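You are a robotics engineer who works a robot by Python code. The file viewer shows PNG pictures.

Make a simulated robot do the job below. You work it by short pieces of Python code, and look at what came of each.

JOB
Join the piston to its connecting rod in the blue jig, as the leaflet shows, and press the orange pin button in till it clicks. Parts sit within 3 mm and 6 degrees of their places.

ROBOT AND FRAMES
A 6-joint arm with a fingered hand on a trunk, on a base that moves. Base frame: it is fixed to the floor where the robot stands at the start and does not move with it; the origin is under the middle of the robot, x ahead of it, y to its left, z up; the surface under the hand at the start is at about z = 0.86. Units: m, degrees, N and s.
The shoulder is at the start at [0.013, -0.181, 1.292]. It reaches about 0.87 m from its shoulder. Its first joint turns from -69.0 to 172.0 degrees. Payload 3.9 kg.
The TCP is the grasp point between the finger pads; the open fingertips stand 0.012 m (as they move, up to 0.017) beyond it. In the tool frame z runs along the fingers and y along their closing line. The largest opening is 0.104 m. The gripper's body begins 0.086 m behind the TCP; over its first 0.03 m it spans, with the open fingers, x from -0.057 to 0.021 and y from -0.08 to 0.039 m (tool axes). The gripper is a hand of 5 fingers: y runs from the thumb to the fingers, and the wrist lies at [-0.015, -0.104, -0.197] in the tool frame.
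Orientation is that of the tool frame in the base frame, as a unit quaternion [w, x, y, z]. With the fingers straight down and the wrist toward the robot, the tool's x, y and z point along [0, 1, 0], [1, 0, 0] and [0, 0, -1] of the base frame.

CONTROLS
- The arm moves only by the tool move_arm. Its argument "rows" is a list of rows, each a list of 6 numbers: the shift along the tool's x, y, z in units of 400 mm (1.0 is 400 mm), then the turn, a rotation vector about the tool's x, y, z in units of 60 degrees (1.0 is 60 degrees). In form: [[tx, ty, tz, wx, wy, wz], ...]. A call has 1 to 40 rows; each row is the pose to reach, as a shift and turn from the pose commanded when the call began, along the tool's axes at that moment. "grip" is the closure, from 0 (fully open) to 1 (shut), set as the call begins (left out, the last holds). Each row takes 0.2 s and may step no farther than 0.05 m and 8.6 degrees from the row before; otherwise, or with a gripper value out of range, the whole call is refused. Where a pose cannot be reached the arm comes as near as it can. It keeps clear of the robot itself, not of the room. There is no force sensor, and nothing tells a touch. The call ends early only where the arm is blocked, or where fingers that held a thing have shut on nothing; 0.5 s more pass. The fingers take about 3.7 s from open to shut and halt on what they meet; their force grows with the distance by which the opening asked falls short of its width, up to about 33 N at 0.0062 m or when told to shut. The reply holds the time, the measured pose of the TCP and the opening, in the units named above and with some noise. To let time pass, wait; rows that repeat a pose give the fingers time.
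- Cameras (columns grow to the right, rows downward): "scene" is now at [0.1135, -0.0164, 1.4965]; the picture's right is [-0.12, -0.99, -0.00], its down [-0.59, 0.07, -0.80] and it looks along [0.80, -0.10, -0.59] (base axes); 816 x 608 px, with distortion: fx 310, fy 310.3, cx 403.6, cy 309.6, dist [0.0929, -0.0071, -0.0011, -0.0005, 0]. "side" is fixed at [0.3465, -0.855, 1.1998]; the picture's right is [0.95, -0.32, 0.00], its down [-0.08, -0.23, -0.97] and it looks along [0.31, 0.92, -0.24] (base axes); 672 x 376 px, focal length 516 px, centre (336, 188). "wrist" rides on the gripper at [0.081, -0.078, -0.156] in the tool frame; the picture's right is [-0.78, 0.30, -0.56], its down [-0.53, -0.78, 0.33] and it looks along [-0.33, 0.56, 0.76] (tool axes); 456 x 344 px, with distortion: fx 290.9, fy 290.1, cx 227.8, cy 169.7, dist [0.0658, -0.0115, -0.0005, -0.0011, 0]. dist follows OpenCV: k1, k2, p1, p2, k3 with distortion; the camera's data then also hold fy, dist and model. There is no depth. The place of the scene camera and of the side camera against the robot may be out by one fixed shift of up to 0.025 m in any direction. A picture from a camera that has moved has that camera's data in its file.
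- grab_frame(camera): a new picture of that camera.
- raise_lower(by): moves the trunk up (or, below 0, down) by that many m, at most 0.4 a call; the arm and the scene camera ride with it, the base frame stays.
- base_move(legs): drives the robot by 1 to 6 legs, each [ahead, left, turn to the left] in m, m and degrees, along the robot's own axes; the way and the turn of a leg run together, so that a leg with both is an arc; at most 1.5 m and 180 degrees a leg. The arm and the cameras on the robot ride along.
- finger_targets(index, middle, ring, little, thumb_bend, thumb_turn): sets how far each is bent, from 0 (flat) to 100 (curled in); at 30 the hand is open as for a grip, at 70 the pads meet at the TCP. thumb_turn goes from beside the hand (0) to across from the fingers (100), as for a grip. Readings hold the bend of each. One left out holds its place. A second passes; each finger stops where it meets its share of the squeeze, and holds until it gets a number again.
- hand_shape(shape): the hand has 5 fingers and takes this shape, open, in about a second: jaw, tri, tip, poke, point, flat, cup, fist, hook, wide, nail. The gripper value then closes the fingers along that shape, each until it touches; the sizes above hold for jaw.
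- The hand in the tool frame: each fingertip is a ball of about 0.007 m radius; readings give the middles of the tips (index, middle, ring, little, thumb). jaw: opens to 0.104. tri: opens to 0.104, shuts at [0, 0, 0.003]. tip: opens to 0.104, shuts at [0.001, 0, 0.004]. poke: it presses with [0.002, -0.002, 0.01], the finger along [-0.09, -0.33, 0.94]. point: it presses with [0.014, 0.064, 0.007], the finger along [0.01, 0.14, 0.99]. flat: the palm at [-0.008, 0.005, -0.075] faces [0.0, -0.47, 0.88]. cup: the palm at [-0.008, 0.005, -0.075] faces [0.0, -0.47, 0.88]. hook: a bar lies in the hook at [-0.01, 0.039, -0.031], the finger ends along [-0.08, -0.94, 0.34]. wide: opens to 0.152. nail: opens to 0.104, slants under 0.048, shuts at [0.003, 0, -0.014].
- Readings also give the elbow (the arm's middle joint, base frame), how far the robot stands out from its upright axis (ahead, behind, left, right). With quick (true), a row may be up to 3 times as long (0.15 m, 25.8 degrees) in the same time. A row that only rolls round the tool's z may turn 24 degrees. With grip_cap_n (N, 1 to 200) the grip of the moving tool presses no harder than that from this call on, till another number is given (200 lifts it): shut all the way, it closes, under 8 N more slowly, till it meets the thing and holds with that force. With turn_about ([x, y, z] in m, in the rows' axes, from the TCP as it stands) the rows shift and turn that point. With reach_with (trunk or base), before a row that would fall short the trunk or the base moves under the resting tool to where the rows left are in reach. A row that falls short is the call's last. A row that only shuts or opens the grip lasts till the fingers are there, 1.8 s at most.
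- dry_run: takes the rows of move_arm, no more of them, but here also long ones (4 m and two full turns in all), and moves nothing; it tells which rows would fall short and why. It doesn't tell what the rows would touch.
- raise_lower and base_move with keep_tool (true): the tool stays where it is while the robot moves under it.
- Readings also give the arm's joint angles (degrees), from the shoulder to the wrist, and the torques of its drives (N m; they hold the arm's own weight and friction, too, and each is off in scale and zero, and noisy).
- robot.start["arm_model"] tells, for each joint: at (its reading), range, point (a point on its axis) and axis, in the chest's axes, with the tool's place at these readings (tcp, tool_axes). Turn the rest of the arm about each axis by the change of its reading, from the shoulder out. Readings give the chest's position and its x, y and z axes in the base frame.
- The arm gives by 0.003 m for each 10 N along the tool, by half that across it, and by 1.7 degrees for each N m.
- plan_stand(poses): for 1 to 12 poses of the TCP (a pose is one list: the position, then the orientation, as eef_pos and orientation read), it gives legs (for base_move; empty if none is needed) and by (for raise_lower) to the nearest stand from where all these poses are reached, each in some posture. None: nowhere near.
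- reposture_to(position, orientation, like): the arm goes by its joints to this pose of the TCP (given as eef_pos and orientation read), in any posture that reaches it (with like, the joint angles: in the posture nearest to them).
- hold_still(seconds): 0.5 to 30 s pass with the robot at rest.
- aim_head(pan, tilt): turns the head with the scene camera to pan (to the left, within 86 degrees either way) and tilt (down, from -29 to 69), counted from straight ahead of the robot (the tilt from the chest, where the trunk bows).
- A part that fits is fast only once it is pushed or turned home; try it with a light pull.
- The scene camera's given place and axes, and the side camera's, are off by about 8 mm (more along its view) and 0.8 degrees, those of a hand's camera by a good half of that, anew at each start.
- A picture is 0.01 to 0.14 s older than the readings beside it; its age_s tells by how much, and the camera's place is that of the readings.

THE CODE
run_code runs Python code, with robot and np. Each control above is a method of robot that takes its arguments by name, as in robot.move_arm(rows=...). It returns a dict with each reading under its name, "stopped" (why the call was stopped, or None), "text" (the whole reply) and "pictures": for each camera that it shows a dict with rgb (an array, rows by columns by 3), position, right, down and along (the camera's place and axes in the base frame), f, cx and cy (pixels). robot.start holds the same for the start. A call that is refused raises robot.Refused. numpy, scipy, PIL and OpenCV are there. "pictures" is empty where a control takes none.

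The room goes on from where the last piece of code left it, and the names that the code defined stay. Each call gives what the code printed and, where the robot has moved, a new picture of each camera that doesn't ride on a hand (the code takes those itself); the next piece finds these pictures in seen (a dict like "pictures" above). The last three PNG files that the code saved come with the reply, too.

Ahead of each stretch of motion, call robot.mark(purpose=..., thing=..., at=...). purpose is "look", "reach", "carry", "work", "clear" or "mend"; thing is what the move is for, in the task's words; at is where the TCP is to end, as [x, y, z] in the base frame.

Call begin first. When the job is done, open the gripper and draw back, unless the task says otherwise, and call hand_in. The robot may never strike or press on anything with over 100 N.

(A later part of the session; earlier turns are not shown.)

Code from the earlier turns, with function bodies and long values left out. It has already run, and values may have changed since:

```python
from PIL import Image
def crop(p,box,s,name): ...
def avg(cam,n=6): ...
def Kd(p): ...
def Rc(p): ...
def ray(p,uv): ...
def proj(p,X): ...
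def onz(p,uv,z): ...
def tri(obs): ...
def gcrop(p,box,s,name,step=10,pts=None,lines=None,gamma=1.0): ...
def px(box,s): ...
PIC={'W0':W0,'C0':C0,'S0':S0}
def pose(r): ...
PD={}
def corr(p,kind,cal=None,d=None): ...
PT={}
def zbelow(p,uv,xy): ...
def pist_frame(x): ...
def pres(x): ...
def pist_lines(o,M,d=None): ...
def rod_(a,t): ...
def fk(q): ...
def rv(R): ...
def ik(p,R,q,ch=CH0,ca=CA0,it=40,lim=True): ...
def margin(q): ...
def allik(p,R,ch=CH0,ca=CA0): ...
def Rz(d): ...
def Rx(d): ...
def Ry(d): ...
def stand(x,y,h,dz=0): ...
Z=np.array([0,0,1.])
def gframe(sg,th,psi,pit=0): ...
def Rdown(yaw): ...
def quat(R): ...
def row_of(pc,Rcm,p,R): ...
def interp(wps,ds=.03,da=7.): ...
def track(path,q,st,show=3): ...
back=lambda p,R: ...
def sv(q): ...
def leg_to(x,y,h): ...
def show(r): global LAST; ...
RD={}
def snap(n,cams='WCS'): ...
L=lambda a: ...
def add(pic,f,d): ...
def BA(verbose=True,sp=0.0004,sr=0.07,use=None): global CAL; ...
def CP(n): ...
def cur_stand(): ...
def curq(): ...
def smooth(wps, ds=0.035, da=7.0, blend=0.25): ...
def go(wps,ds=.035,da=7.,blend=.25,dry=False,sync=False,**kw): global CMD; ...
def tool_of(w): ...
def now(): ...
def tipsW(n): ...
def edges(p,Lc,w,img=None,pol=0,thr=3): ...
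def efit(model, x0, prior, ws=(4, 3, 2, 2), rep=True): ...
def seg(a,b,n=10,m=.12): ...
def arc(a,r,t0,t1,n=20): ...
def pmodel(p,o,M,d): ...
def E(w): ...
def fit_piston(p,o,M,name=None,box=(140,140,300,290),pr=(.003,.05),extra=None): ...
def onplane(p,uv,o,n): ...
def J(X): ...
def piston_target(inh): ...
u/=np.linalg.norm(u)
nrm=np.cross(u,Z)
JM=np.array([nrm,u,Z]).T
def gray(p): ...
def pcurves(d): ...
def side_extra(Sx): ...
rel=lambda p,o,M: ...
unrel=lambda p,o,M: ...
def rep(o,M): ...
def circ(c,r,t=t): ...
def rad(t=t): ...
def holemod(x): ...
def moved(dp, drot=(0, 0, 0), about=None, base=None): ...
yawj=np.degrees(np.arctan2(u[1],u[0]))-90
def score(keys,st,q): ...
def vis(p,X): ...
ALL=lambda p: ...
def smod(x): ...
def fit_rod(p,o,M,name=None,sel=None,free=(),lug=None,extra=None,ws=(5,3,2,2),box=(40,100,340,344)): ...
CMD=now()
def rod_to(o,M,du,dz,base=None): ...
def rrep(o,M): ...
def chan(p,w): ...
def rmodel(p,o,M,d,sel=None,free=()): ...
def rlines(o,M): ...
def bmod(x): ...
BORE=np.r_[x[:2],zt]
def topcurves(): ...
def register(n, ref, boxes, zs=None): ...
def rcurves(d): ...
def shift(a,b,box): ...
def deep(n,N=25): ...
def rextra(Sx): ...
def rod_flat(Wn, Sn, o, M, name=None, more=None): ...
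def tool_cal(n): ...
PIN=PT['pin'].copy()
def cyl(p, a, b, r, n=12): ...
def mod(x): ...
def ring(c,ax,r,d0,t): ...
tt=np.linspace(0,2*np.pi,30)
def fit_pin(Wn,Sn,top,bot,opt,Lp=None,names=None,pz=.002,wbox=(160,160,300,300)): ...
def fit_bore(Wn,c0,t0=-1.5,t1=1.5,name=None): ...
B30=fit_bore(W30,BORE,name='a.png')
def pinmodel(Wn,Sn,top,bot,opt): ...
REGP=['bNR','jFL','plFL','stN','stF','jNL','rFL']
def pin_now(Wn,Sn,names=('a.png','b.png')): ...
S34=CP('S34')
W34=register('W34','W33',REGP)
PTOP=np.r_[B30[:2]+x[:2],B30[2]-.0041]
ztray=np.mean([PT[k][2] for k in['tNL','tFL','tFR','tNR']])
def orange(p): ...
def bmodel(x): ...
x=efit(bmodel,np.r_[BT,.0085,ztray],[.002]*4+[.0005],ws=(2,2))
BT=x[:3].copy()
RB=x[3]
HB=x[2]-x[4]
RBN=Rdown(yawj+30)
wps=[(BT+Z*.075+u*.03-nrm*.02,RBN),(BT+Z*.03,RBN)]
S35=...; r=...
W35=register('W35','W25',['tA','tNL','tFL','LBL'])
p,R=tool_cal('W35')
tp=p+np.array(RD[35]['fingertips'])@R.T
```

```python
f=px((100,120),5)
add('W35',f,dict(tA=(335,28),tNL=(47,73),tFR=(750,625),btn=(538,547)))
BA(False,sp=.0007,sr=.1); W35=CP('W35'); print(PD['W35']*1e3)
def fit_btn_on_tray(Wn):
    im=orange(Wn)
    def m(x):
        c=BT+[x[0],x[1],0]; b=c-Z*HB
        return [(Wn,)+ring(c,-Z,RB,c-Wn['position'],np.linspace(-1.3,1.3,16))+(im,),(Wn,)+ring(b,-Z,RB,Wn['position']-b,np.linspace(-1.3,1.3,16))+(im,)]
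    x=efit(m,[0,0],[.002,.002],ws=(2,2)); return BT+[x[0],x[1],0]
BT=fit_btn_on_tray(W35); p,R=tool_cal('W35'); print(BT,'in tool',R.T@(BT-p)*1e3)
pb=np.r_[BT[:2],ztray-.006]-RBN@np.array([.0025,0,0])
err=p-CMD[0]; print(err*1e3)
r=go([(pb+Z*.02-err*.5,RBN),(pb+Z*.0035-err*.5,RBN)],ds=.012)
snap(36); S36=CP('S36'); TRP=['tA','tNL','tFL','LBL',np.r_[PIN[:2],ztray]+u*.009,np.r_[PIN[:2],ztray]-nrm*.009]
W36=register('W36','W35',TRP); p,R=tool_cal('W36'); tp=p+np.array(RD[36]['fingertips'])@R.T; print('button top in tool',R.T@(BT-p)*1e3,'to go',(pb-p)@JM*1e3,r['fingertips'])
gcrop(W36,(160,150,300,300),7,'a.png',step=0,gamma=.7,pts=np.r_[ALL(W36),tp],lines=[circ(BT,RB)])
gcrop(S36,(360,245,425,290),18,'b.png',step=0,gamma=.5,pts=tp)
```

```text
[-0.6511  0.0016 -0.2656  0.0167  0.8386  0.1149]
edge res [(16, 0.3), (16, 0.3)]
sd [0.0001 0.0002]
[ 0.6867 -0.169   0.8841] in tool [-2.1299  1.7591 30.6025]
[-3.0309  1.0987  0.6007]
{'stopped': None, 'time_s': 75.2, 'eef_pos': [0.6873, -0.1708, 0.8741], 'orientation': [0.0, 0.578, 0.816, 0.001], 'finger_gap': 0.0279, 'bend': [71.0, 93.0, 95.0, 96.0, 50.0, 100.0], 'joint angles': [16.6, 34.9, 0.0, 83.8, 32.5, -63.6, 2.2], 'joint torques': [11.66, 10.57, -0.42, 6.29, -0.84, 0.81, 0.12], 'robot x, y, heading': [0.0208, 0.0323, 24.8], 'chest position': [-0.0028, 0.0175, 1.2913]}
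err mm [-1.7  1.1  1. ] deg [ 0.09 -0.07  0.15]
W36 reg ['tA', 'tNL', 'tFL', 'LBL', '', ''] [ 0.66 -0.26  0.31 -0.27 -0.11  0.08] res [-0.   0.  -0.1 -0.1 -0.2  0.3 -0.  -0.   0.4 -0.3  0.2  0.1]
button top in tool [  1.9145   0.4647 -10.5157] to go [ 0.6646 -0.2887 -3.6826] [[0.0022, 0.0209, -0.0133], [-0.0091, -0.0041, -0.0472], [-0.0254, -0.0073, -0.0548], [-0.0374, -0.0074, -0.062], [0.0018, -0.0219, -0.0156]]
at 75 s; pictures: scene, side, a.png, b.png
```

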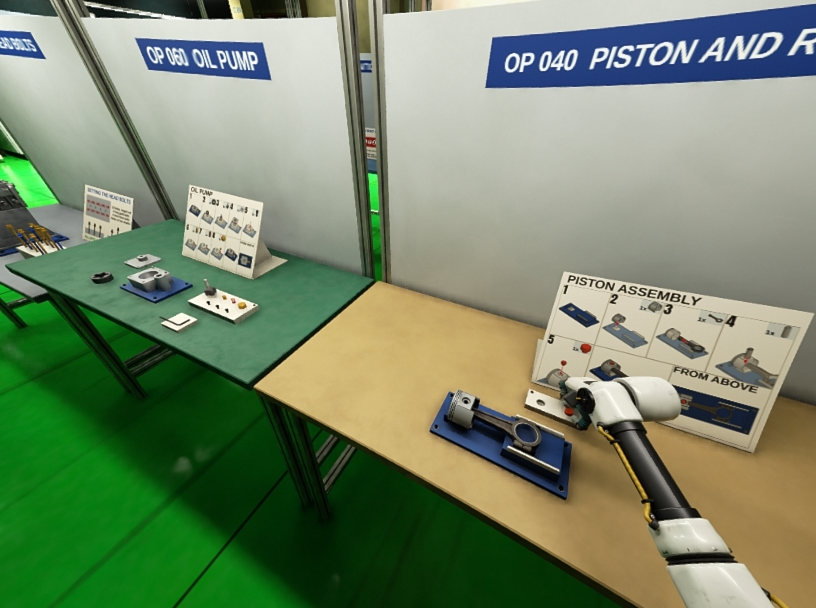

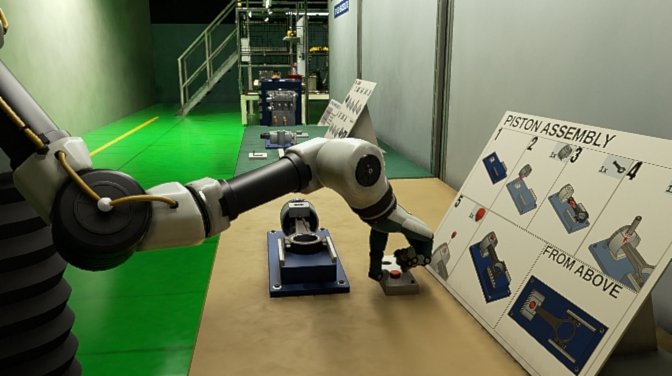

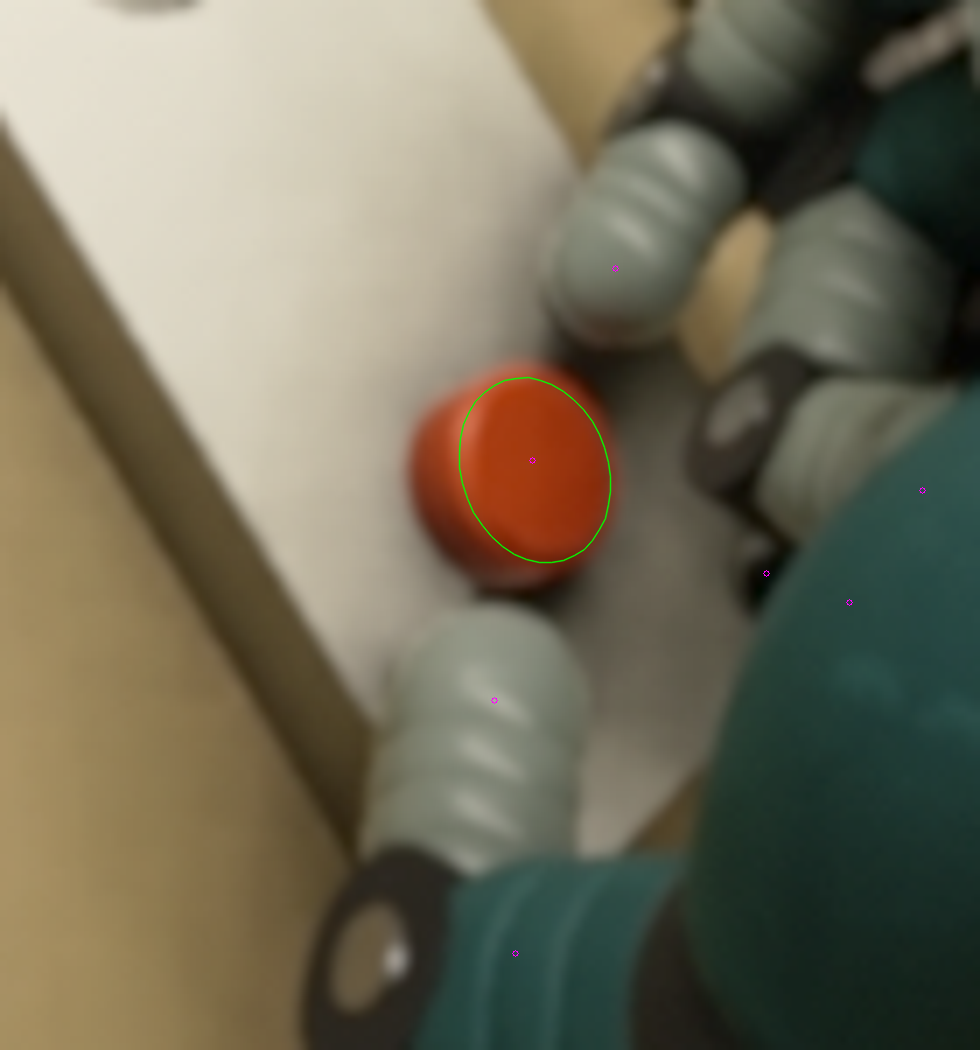

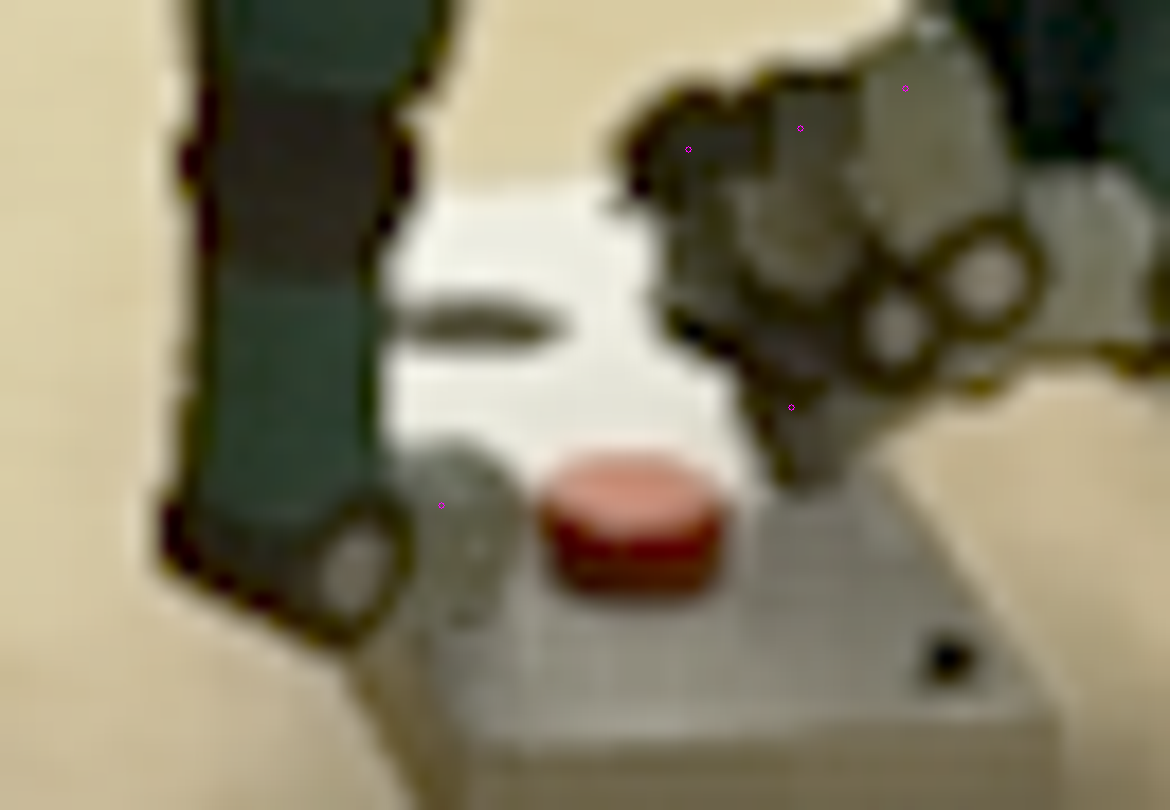

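```python
r=go([moved((.6,-.2,-4.2))],ds=.003)
snap(37); S37=CP('S37'); W37=register('W37','W36',TRP); p,R=tool_cal('W37'); tp=p+np.array(RD[37]['fingertips'])@R.T; print('button top in tool',R.T@(BT-p)*1e3,r['fingertips'])
print('index',shift(W36,W37,(244,170,262,192)),'thumb',shift(W36,W37,(220,245,238,270)),shift(W36,W37,(206,273,226,296)))
gcrop(W37,(160,150,300,300),7,'a.png',step=0,gamma=.7,pts=np.r_[ALL(W37),tp],lines=[circ(BT,RB)])
gcrop(S37,(360,245,425,290),18,'b.png',step=0,gamma=.5,pts=tp)
```

```text
{'stopped': None, 'time_s': 76.0, 'eef_pos': [0.6881, -0.1726, 0.8699], 'orientation': [0.0, 0.578, 0.816, 0.001], 'finger_gap': 0.0279, 'bend': [71.0, 93.0, 95.0, 96.0, 50.0, 100.0], 'joint angles': [17.0, 34.5, 0.0, 82.6, 32.4, -62.9, 1.5], 'joint torques': [12.74, 10.13, -0.88, 5.6, -0.76, 0.83, 0.01], 'robot x, y, heading': [0.0208, 0.0323, 24.8], 'chest position': [-0.0029, 0.0175, 1.2913]}
err mm [-1.5 -0.4  1. ] deg [ 0.09 -0.07  0.15]
W37 reg ['tA', 'tNL', 'tFL', 'LBL', '', ''] [-2.   -0.46 -0.11 -0.42  0.22 -0.4 ] res [-0.  -0.  -0.1  0.  -0.   0.   0.2  0.   0.  -0.1 -0.   0.1]
button top in tool [  3.2768  -1.0641 -14.8743] [[0.0022, 0.0209, -0.0133], [-0.0091, -0.0041, -0.0472], [-0.0254, -0.0073, -0.0548], [-0.0374, -0.0074, -0.062], [0.0018, -0.0219, -0.0156]]
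index (array([0.13, 0.06]), np.float64(0.995)) thumb (array([0.01, 0.03]), np.float64(0.998)) (array([-0.02,  0.05]), np.float64(0.999))
at 76 s; pictures: scene, side, a.png, b.png
```

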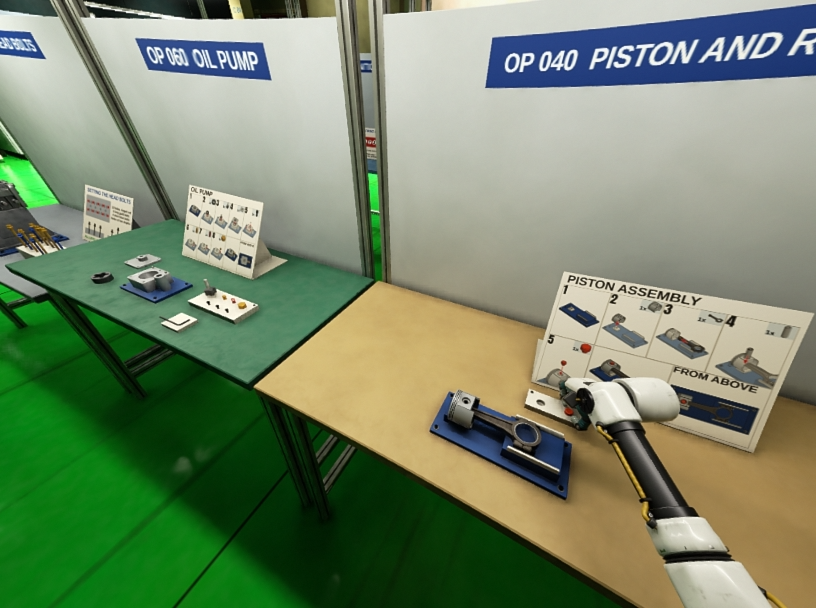

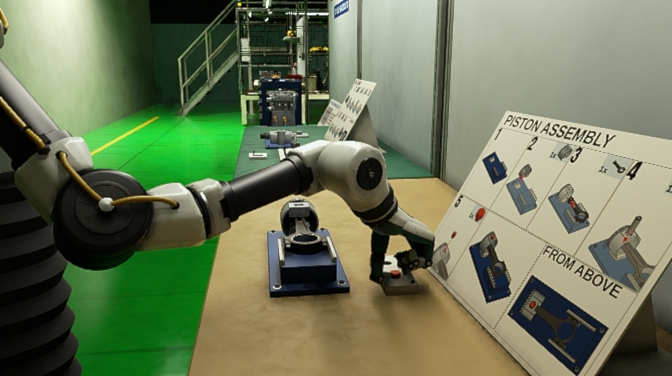

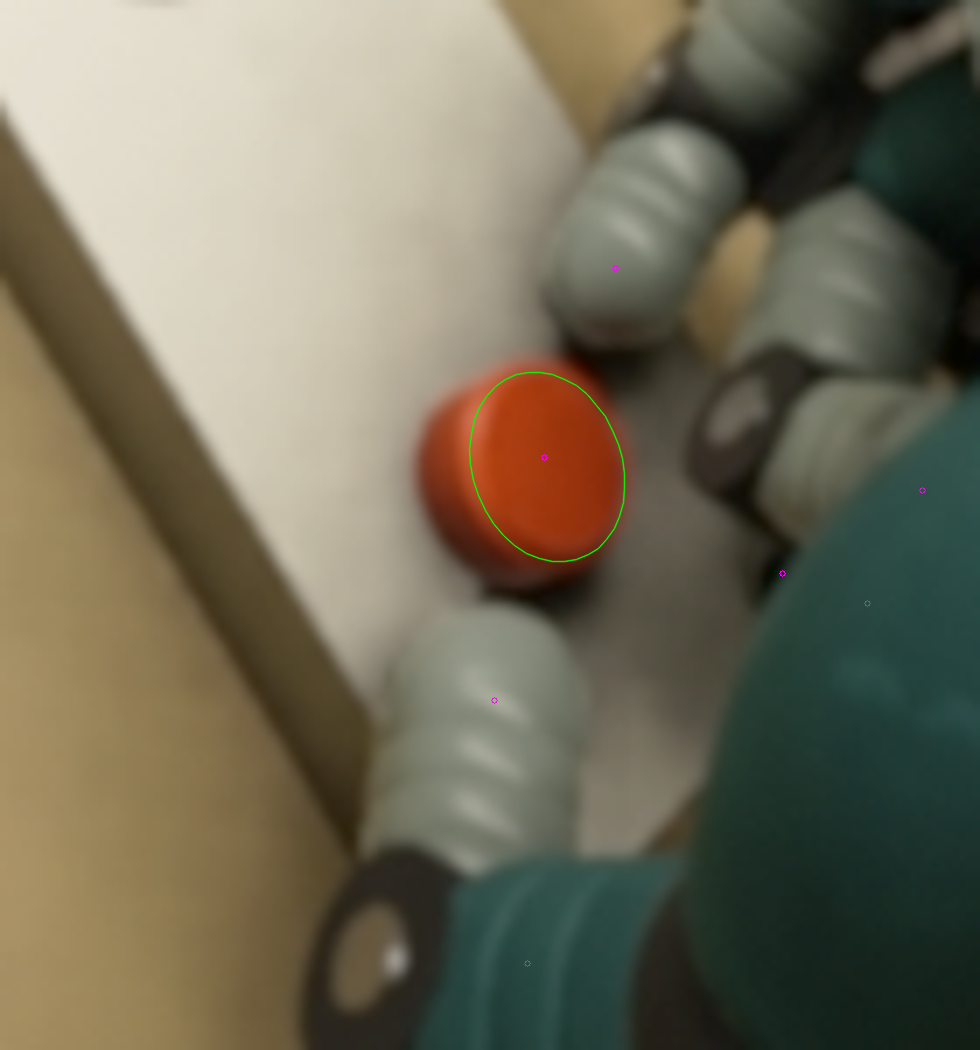

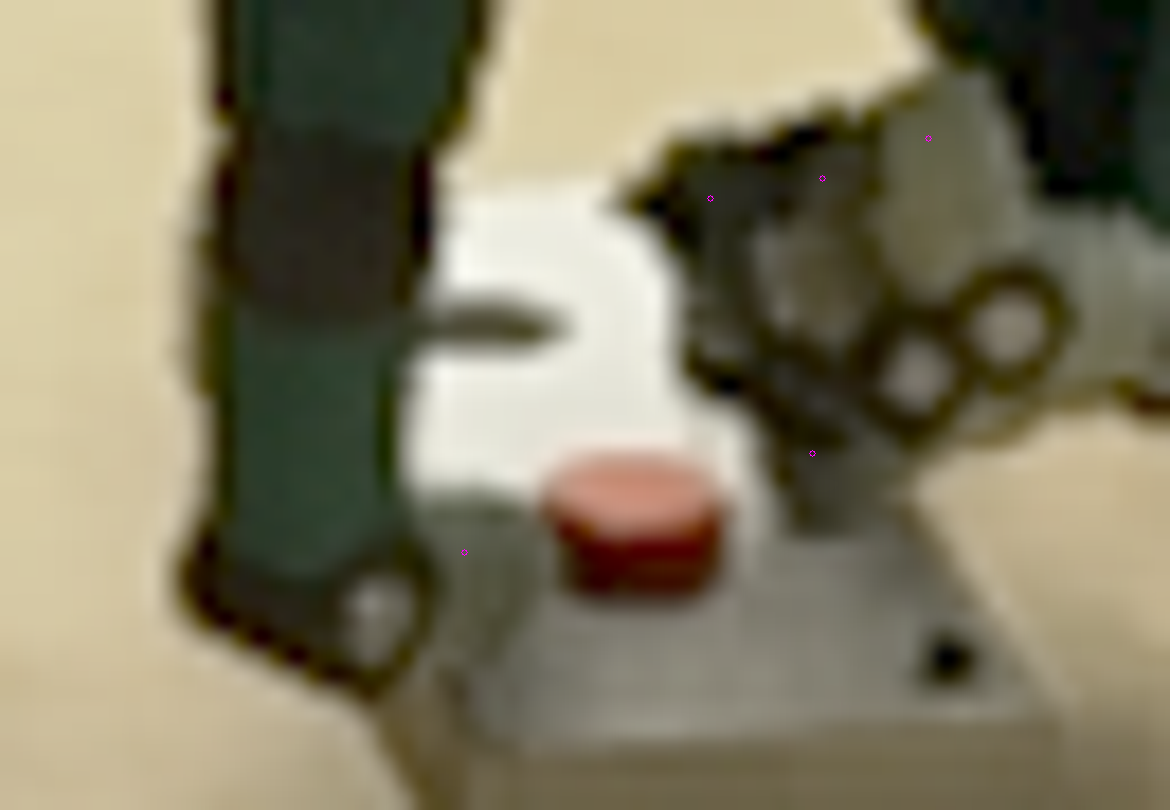

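```python
snap(38)
gcrop(PIC['W38'],(130,120,330,320),5,'a.png',step=0,gamma=.8)
gcrop(PIC['S38'],(360,245,425,290),16,'b.png',step=0,gamma=.8)
gcrop(PIC['C38'],(0,0,816,608),1.3,'c.png',step=0)
```

```text
at 76 s; pictures: a.png, b.png, c.png
```

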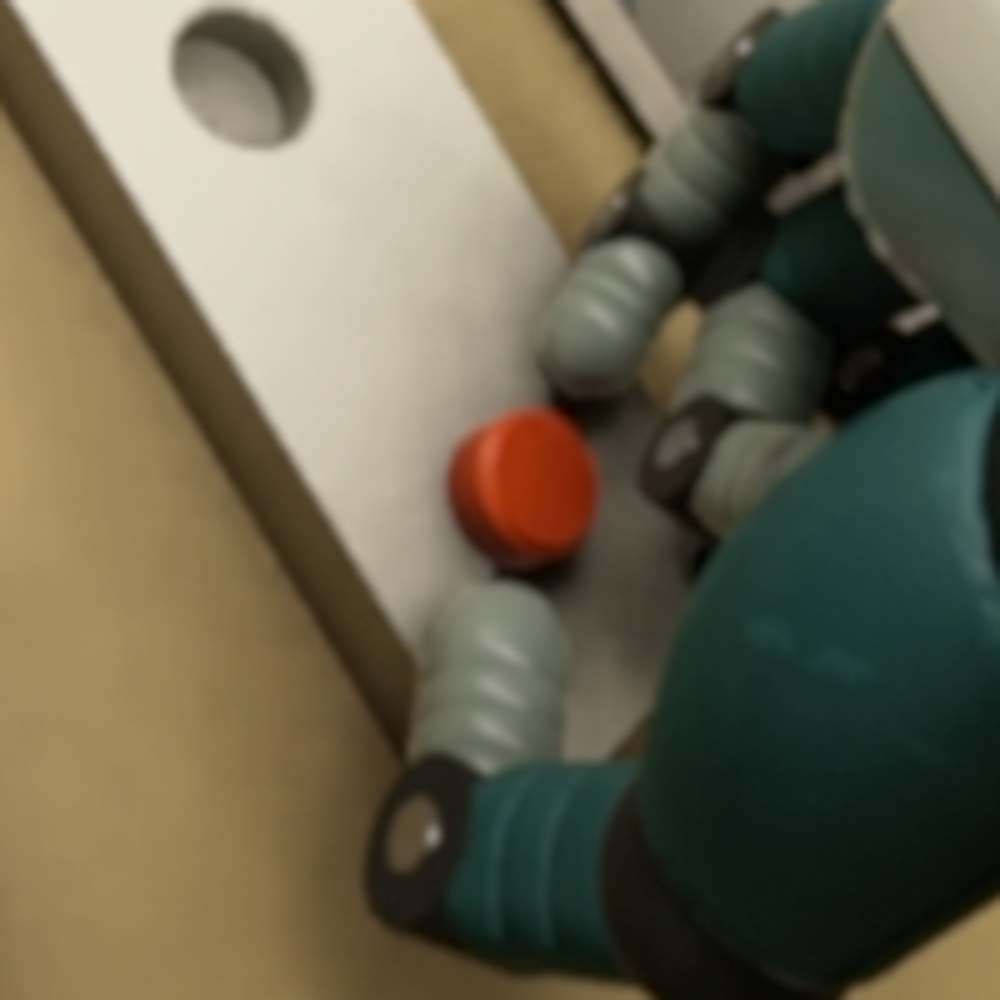

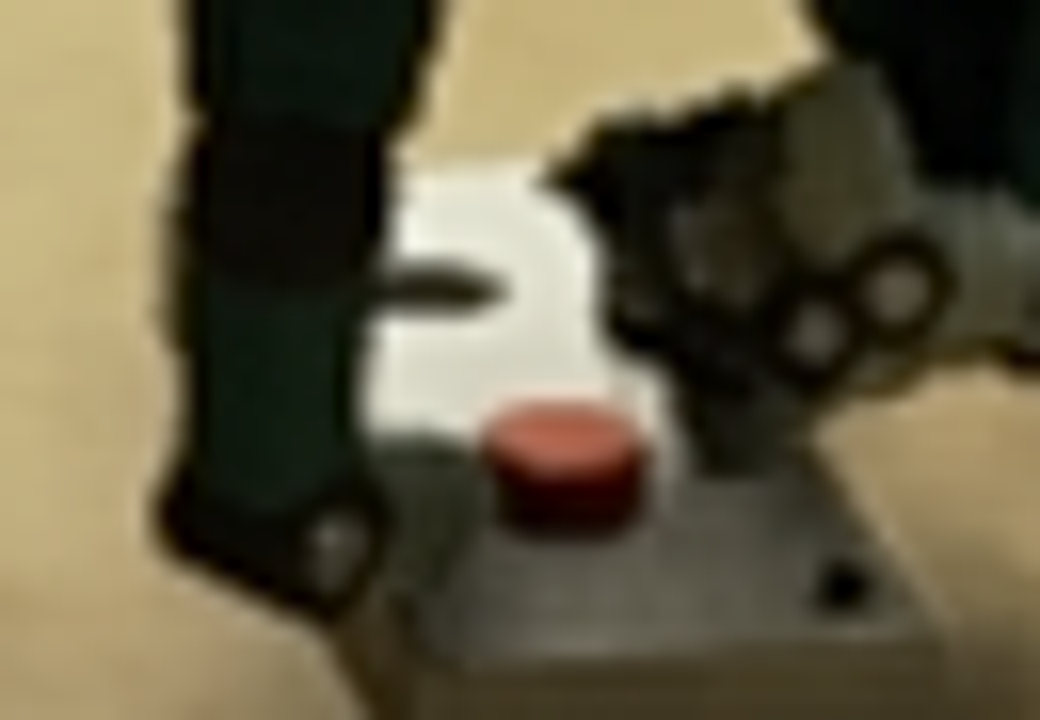

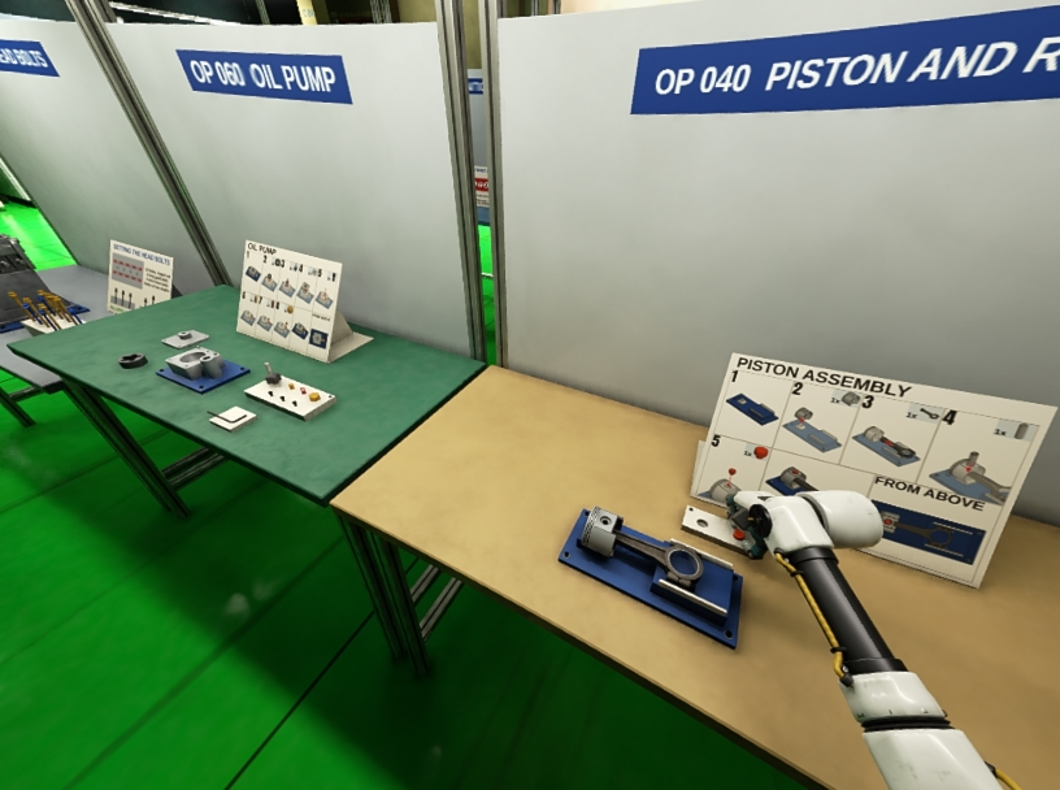

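```python
p,R=CMD
tgt=(p+R@np.array([.0007,-.0006,.0008]),R)
row=row_of(*CMD,*tgt)
r=robot.move_arm(rows=[row]*4,grip=1.0,grip_cap_n=5); show(r); CMD=tgt
print(r['fingertips'])
snap(39)
gcrop(PIC['W39'],(160,150,300,300),7,'a.png',step=0,gamma=.8)
gcrop(PIC['S39'],(360,245,425,290),16,'b.png',step=0,gamma=.7)
```

```text
{'stopped': None, 'time_s': 77.3, 'eef_pos': [0.6876, -0.1732, 0.869], 'orientation': [0.0, 0.578, 0.816, 0.001], 'finger_gap': 0.016, 'bend': [73.0, 94.0, 96.0, 96.0, 50.0, 100.0], 'joint angles': [16.6, 34.6, 0.0, 82.9, 32.5, -62.9, 1.7], 'joint torques': [12.89, 9.93, -0.72, 5.52, -0.77, 0.82, 0.04], 'robot x, y, heading': [0.0208, 0.0323, 24.8], 'chest position': [-0.0031, 0.0175, 1.2912]}
[[0.003, 0.0149, -0.0137], [-0.0091, -0.0038, -0.0486], [-0.0259, -0.0067, -0.0553], [-0.0363, -0.0087, -0.0622], [0.0019, -0.0151, -0.0153]]
at 77 s; pictures: scene, side, a.png, b.png
```

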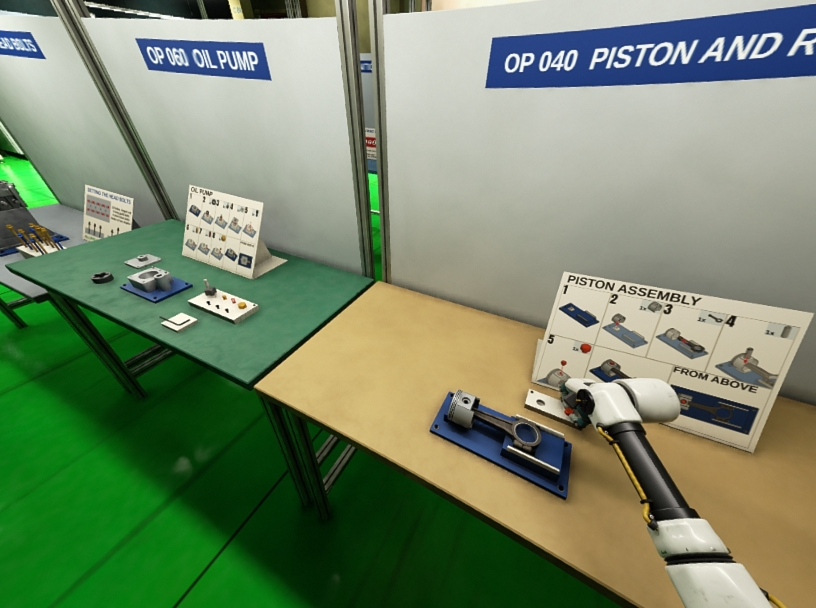

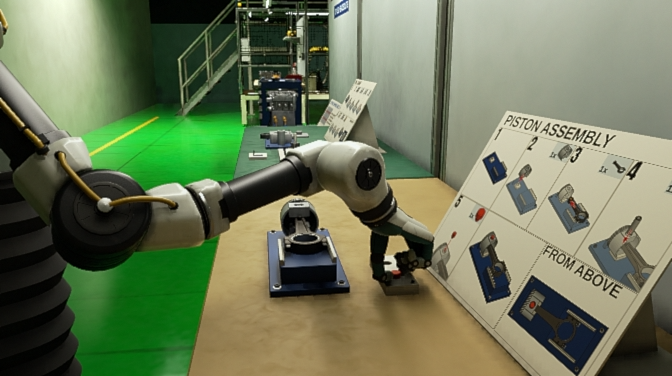

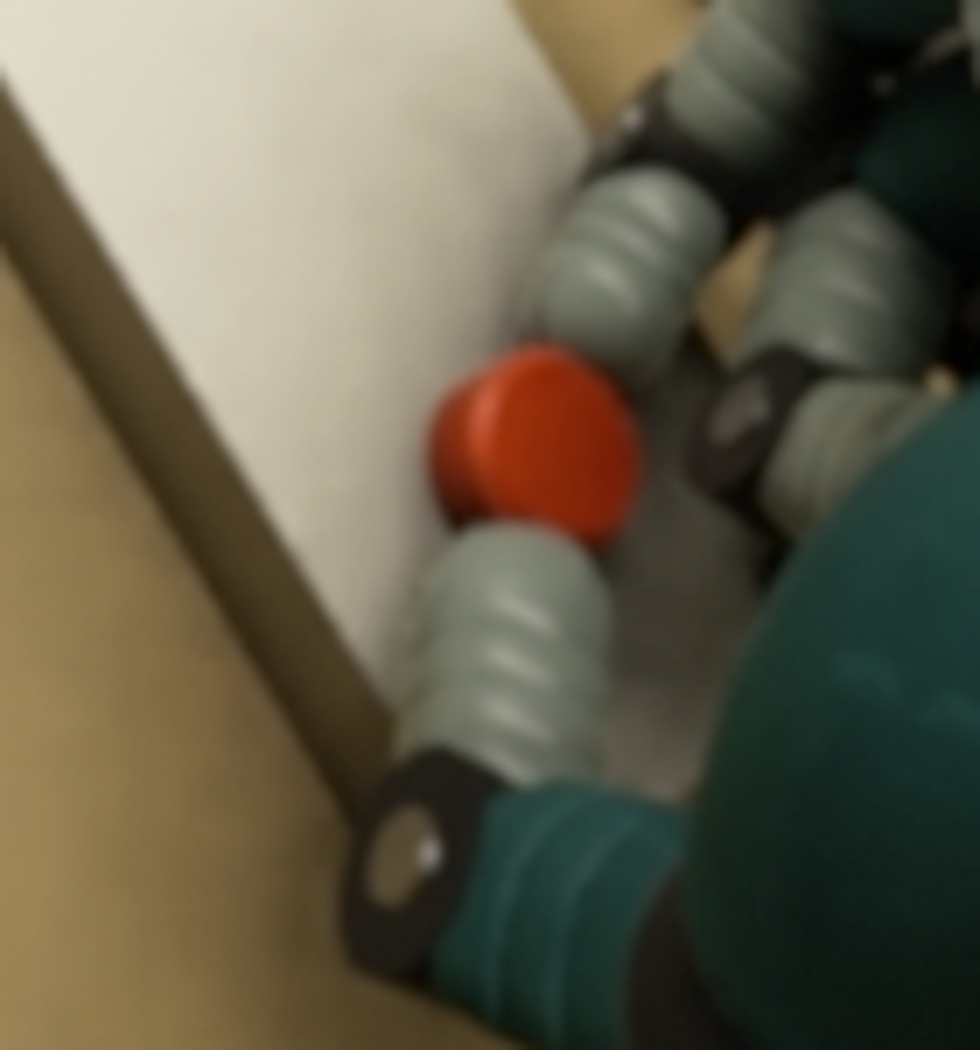

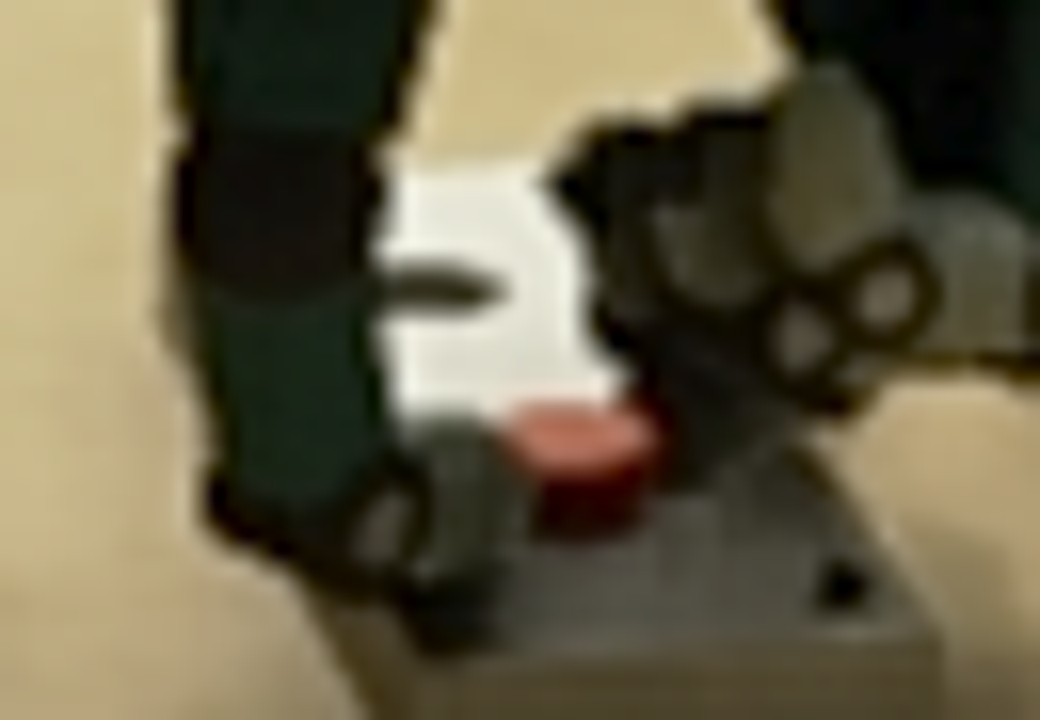

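```python
robot.mark(purpose='carry',thing='orange pin button',at=L(BORE+Z*.0))
p,R=CMD
rows=[row_of(*CMD,p+Z*.008*k,R) for k in (1,2,3,4)]
r=robot.move_arm(rows=rows); show(r); CMD=(p+Z*.032,R)
print(r['fingertips'])
snap(40)
gcrop(PIC['W40'],(185,170,285,270),10,'a.png',step=0,gamma=.8)
gcrop(PIC['S40'],(360,225,425,290),16,'b.png',step=0,gamma=.7)
```

```text
{'stopped': None, 'time_s': 78.6, 'eef_pos': [0.6883, -0.1739, 0.9005], 'orientation': [0.0, 0.578, 0.816, 0.001], 'finger_gap': 0.0142, 'bend': [73.0, 100.0, 100.0, 100.0, 50.0, 100.0], 'joint angles': [17.0, 37.0, 0.0, 87.3, 33.8, -67.0, 4.2], 'joint torques': [12.51, 11.93, -1.26, 4.96, -0.68, 0.74, 0.03], 'robot x, y, heading': [0.0208, 0.0323, 24.8], 'chest position': [-0.0029, 0.0175, 1.2913]}
[[0.0022, 0.0145, -0.0138], [-0.0093, -0.0032, -0.0574], [-0.0249, -0.0047, -0.0646], [-0.0372, -0.005, -0.0694], [0.0027, -0.015, -0.0147]]
at 79 s; pictures: scene, side, a.png, b.png
```

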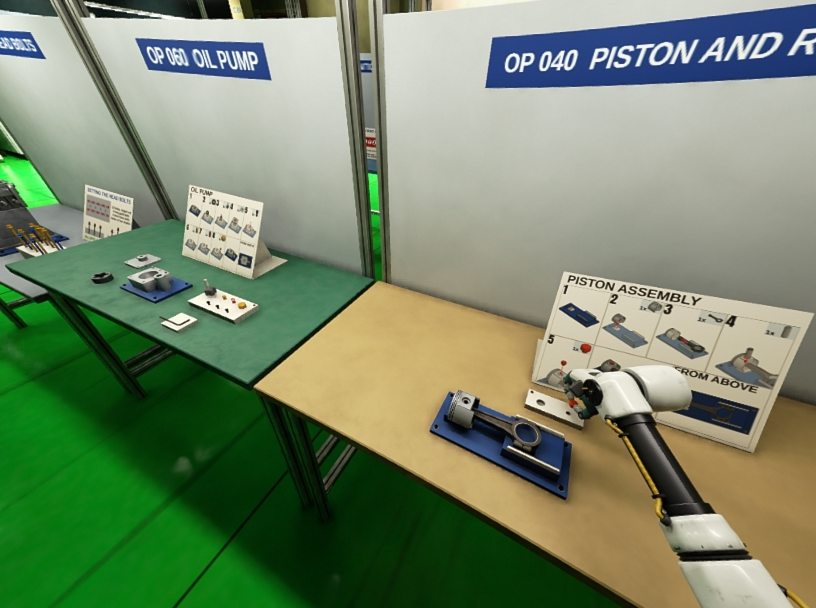

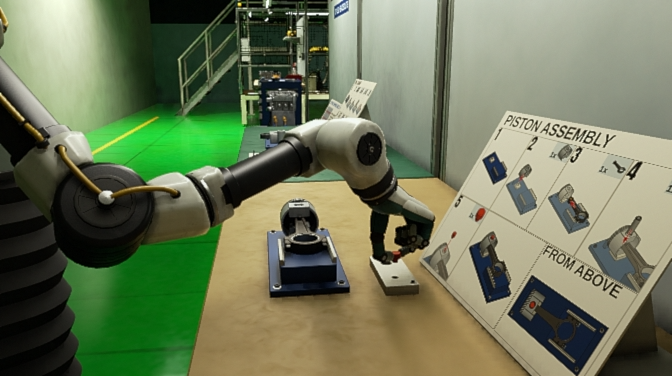

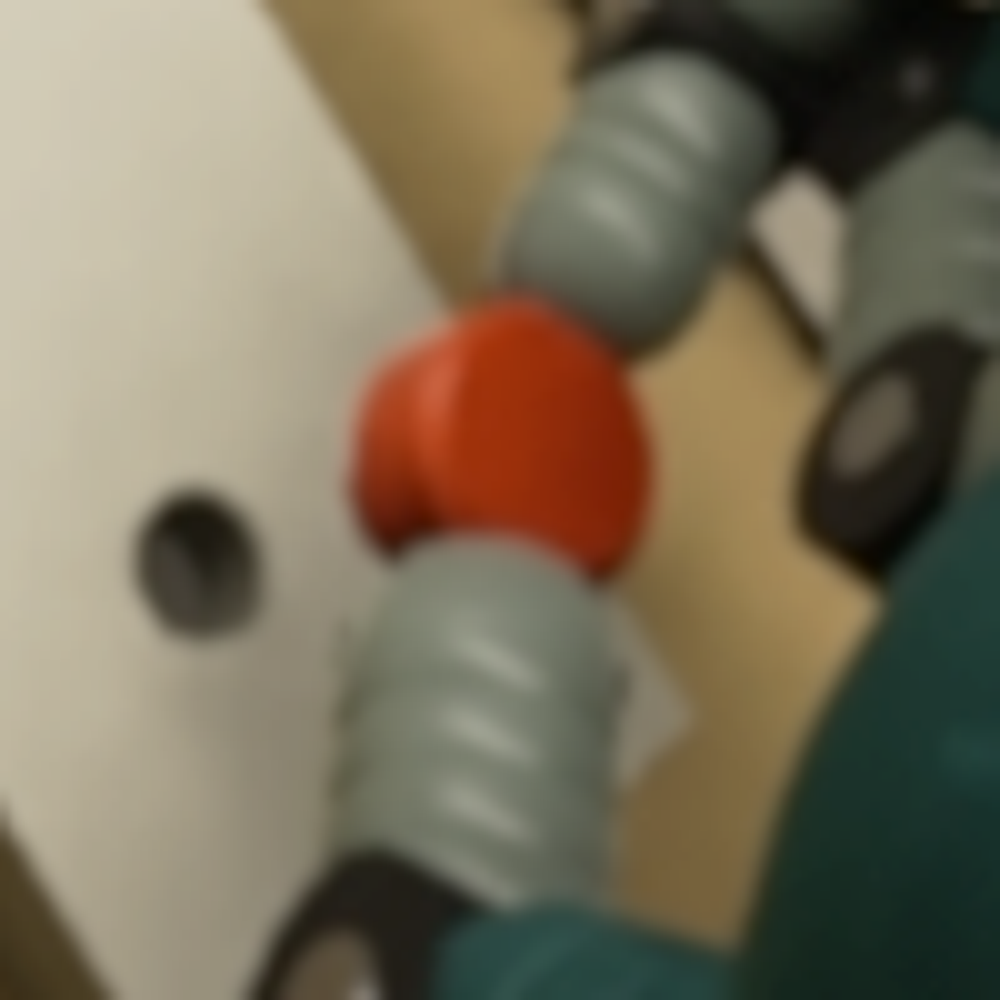

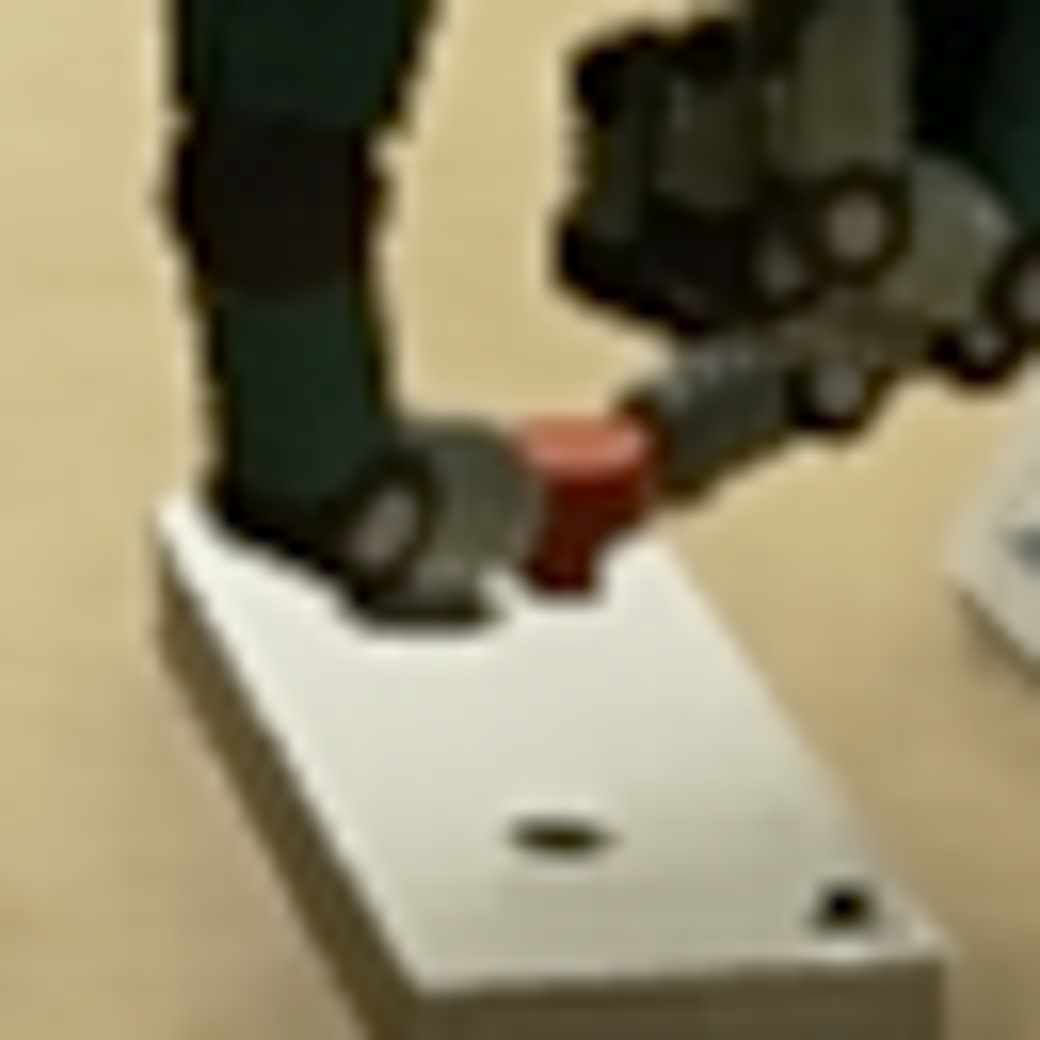

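```python
ims=[]
for n in ('W36','W38','W39','W40'):
    a=PIC[n]['rgb'].astype(float); m=(a[...,0]>1.8*a[...,1])&(a[...,0]>70); ys,xs=np.nonzero(m[140:300,150:300]); cx,cy=int(np.median(xs))+150,int(np.median(ys))+140
    gcrop(PIC[n],(cx-22,cy-22,cx+22,cy+22),12,'t.png',step=0,gamma=.7); ims.append(np.array(Image.open('t.png'))); print(n,cx,cy)
Image.fromarray(np.vstack([np.hstack(ims[:2]),np.hstack(ims[2:])])).save('a.png')
gcrop(PIC['S40'],(465,200,495,228),30,'b.png',step=0,gamma=.7)
gcrop(PIC['S40'],(383,243,409,269),36,'c.png',step=0,gamma=.55)
import os; os.remove('t.png')
```

```text
W36 234 216
W38 236 215
W39 237 213
W40 236 213
at 79 s; pictures: a.png, b.png, c.png
```

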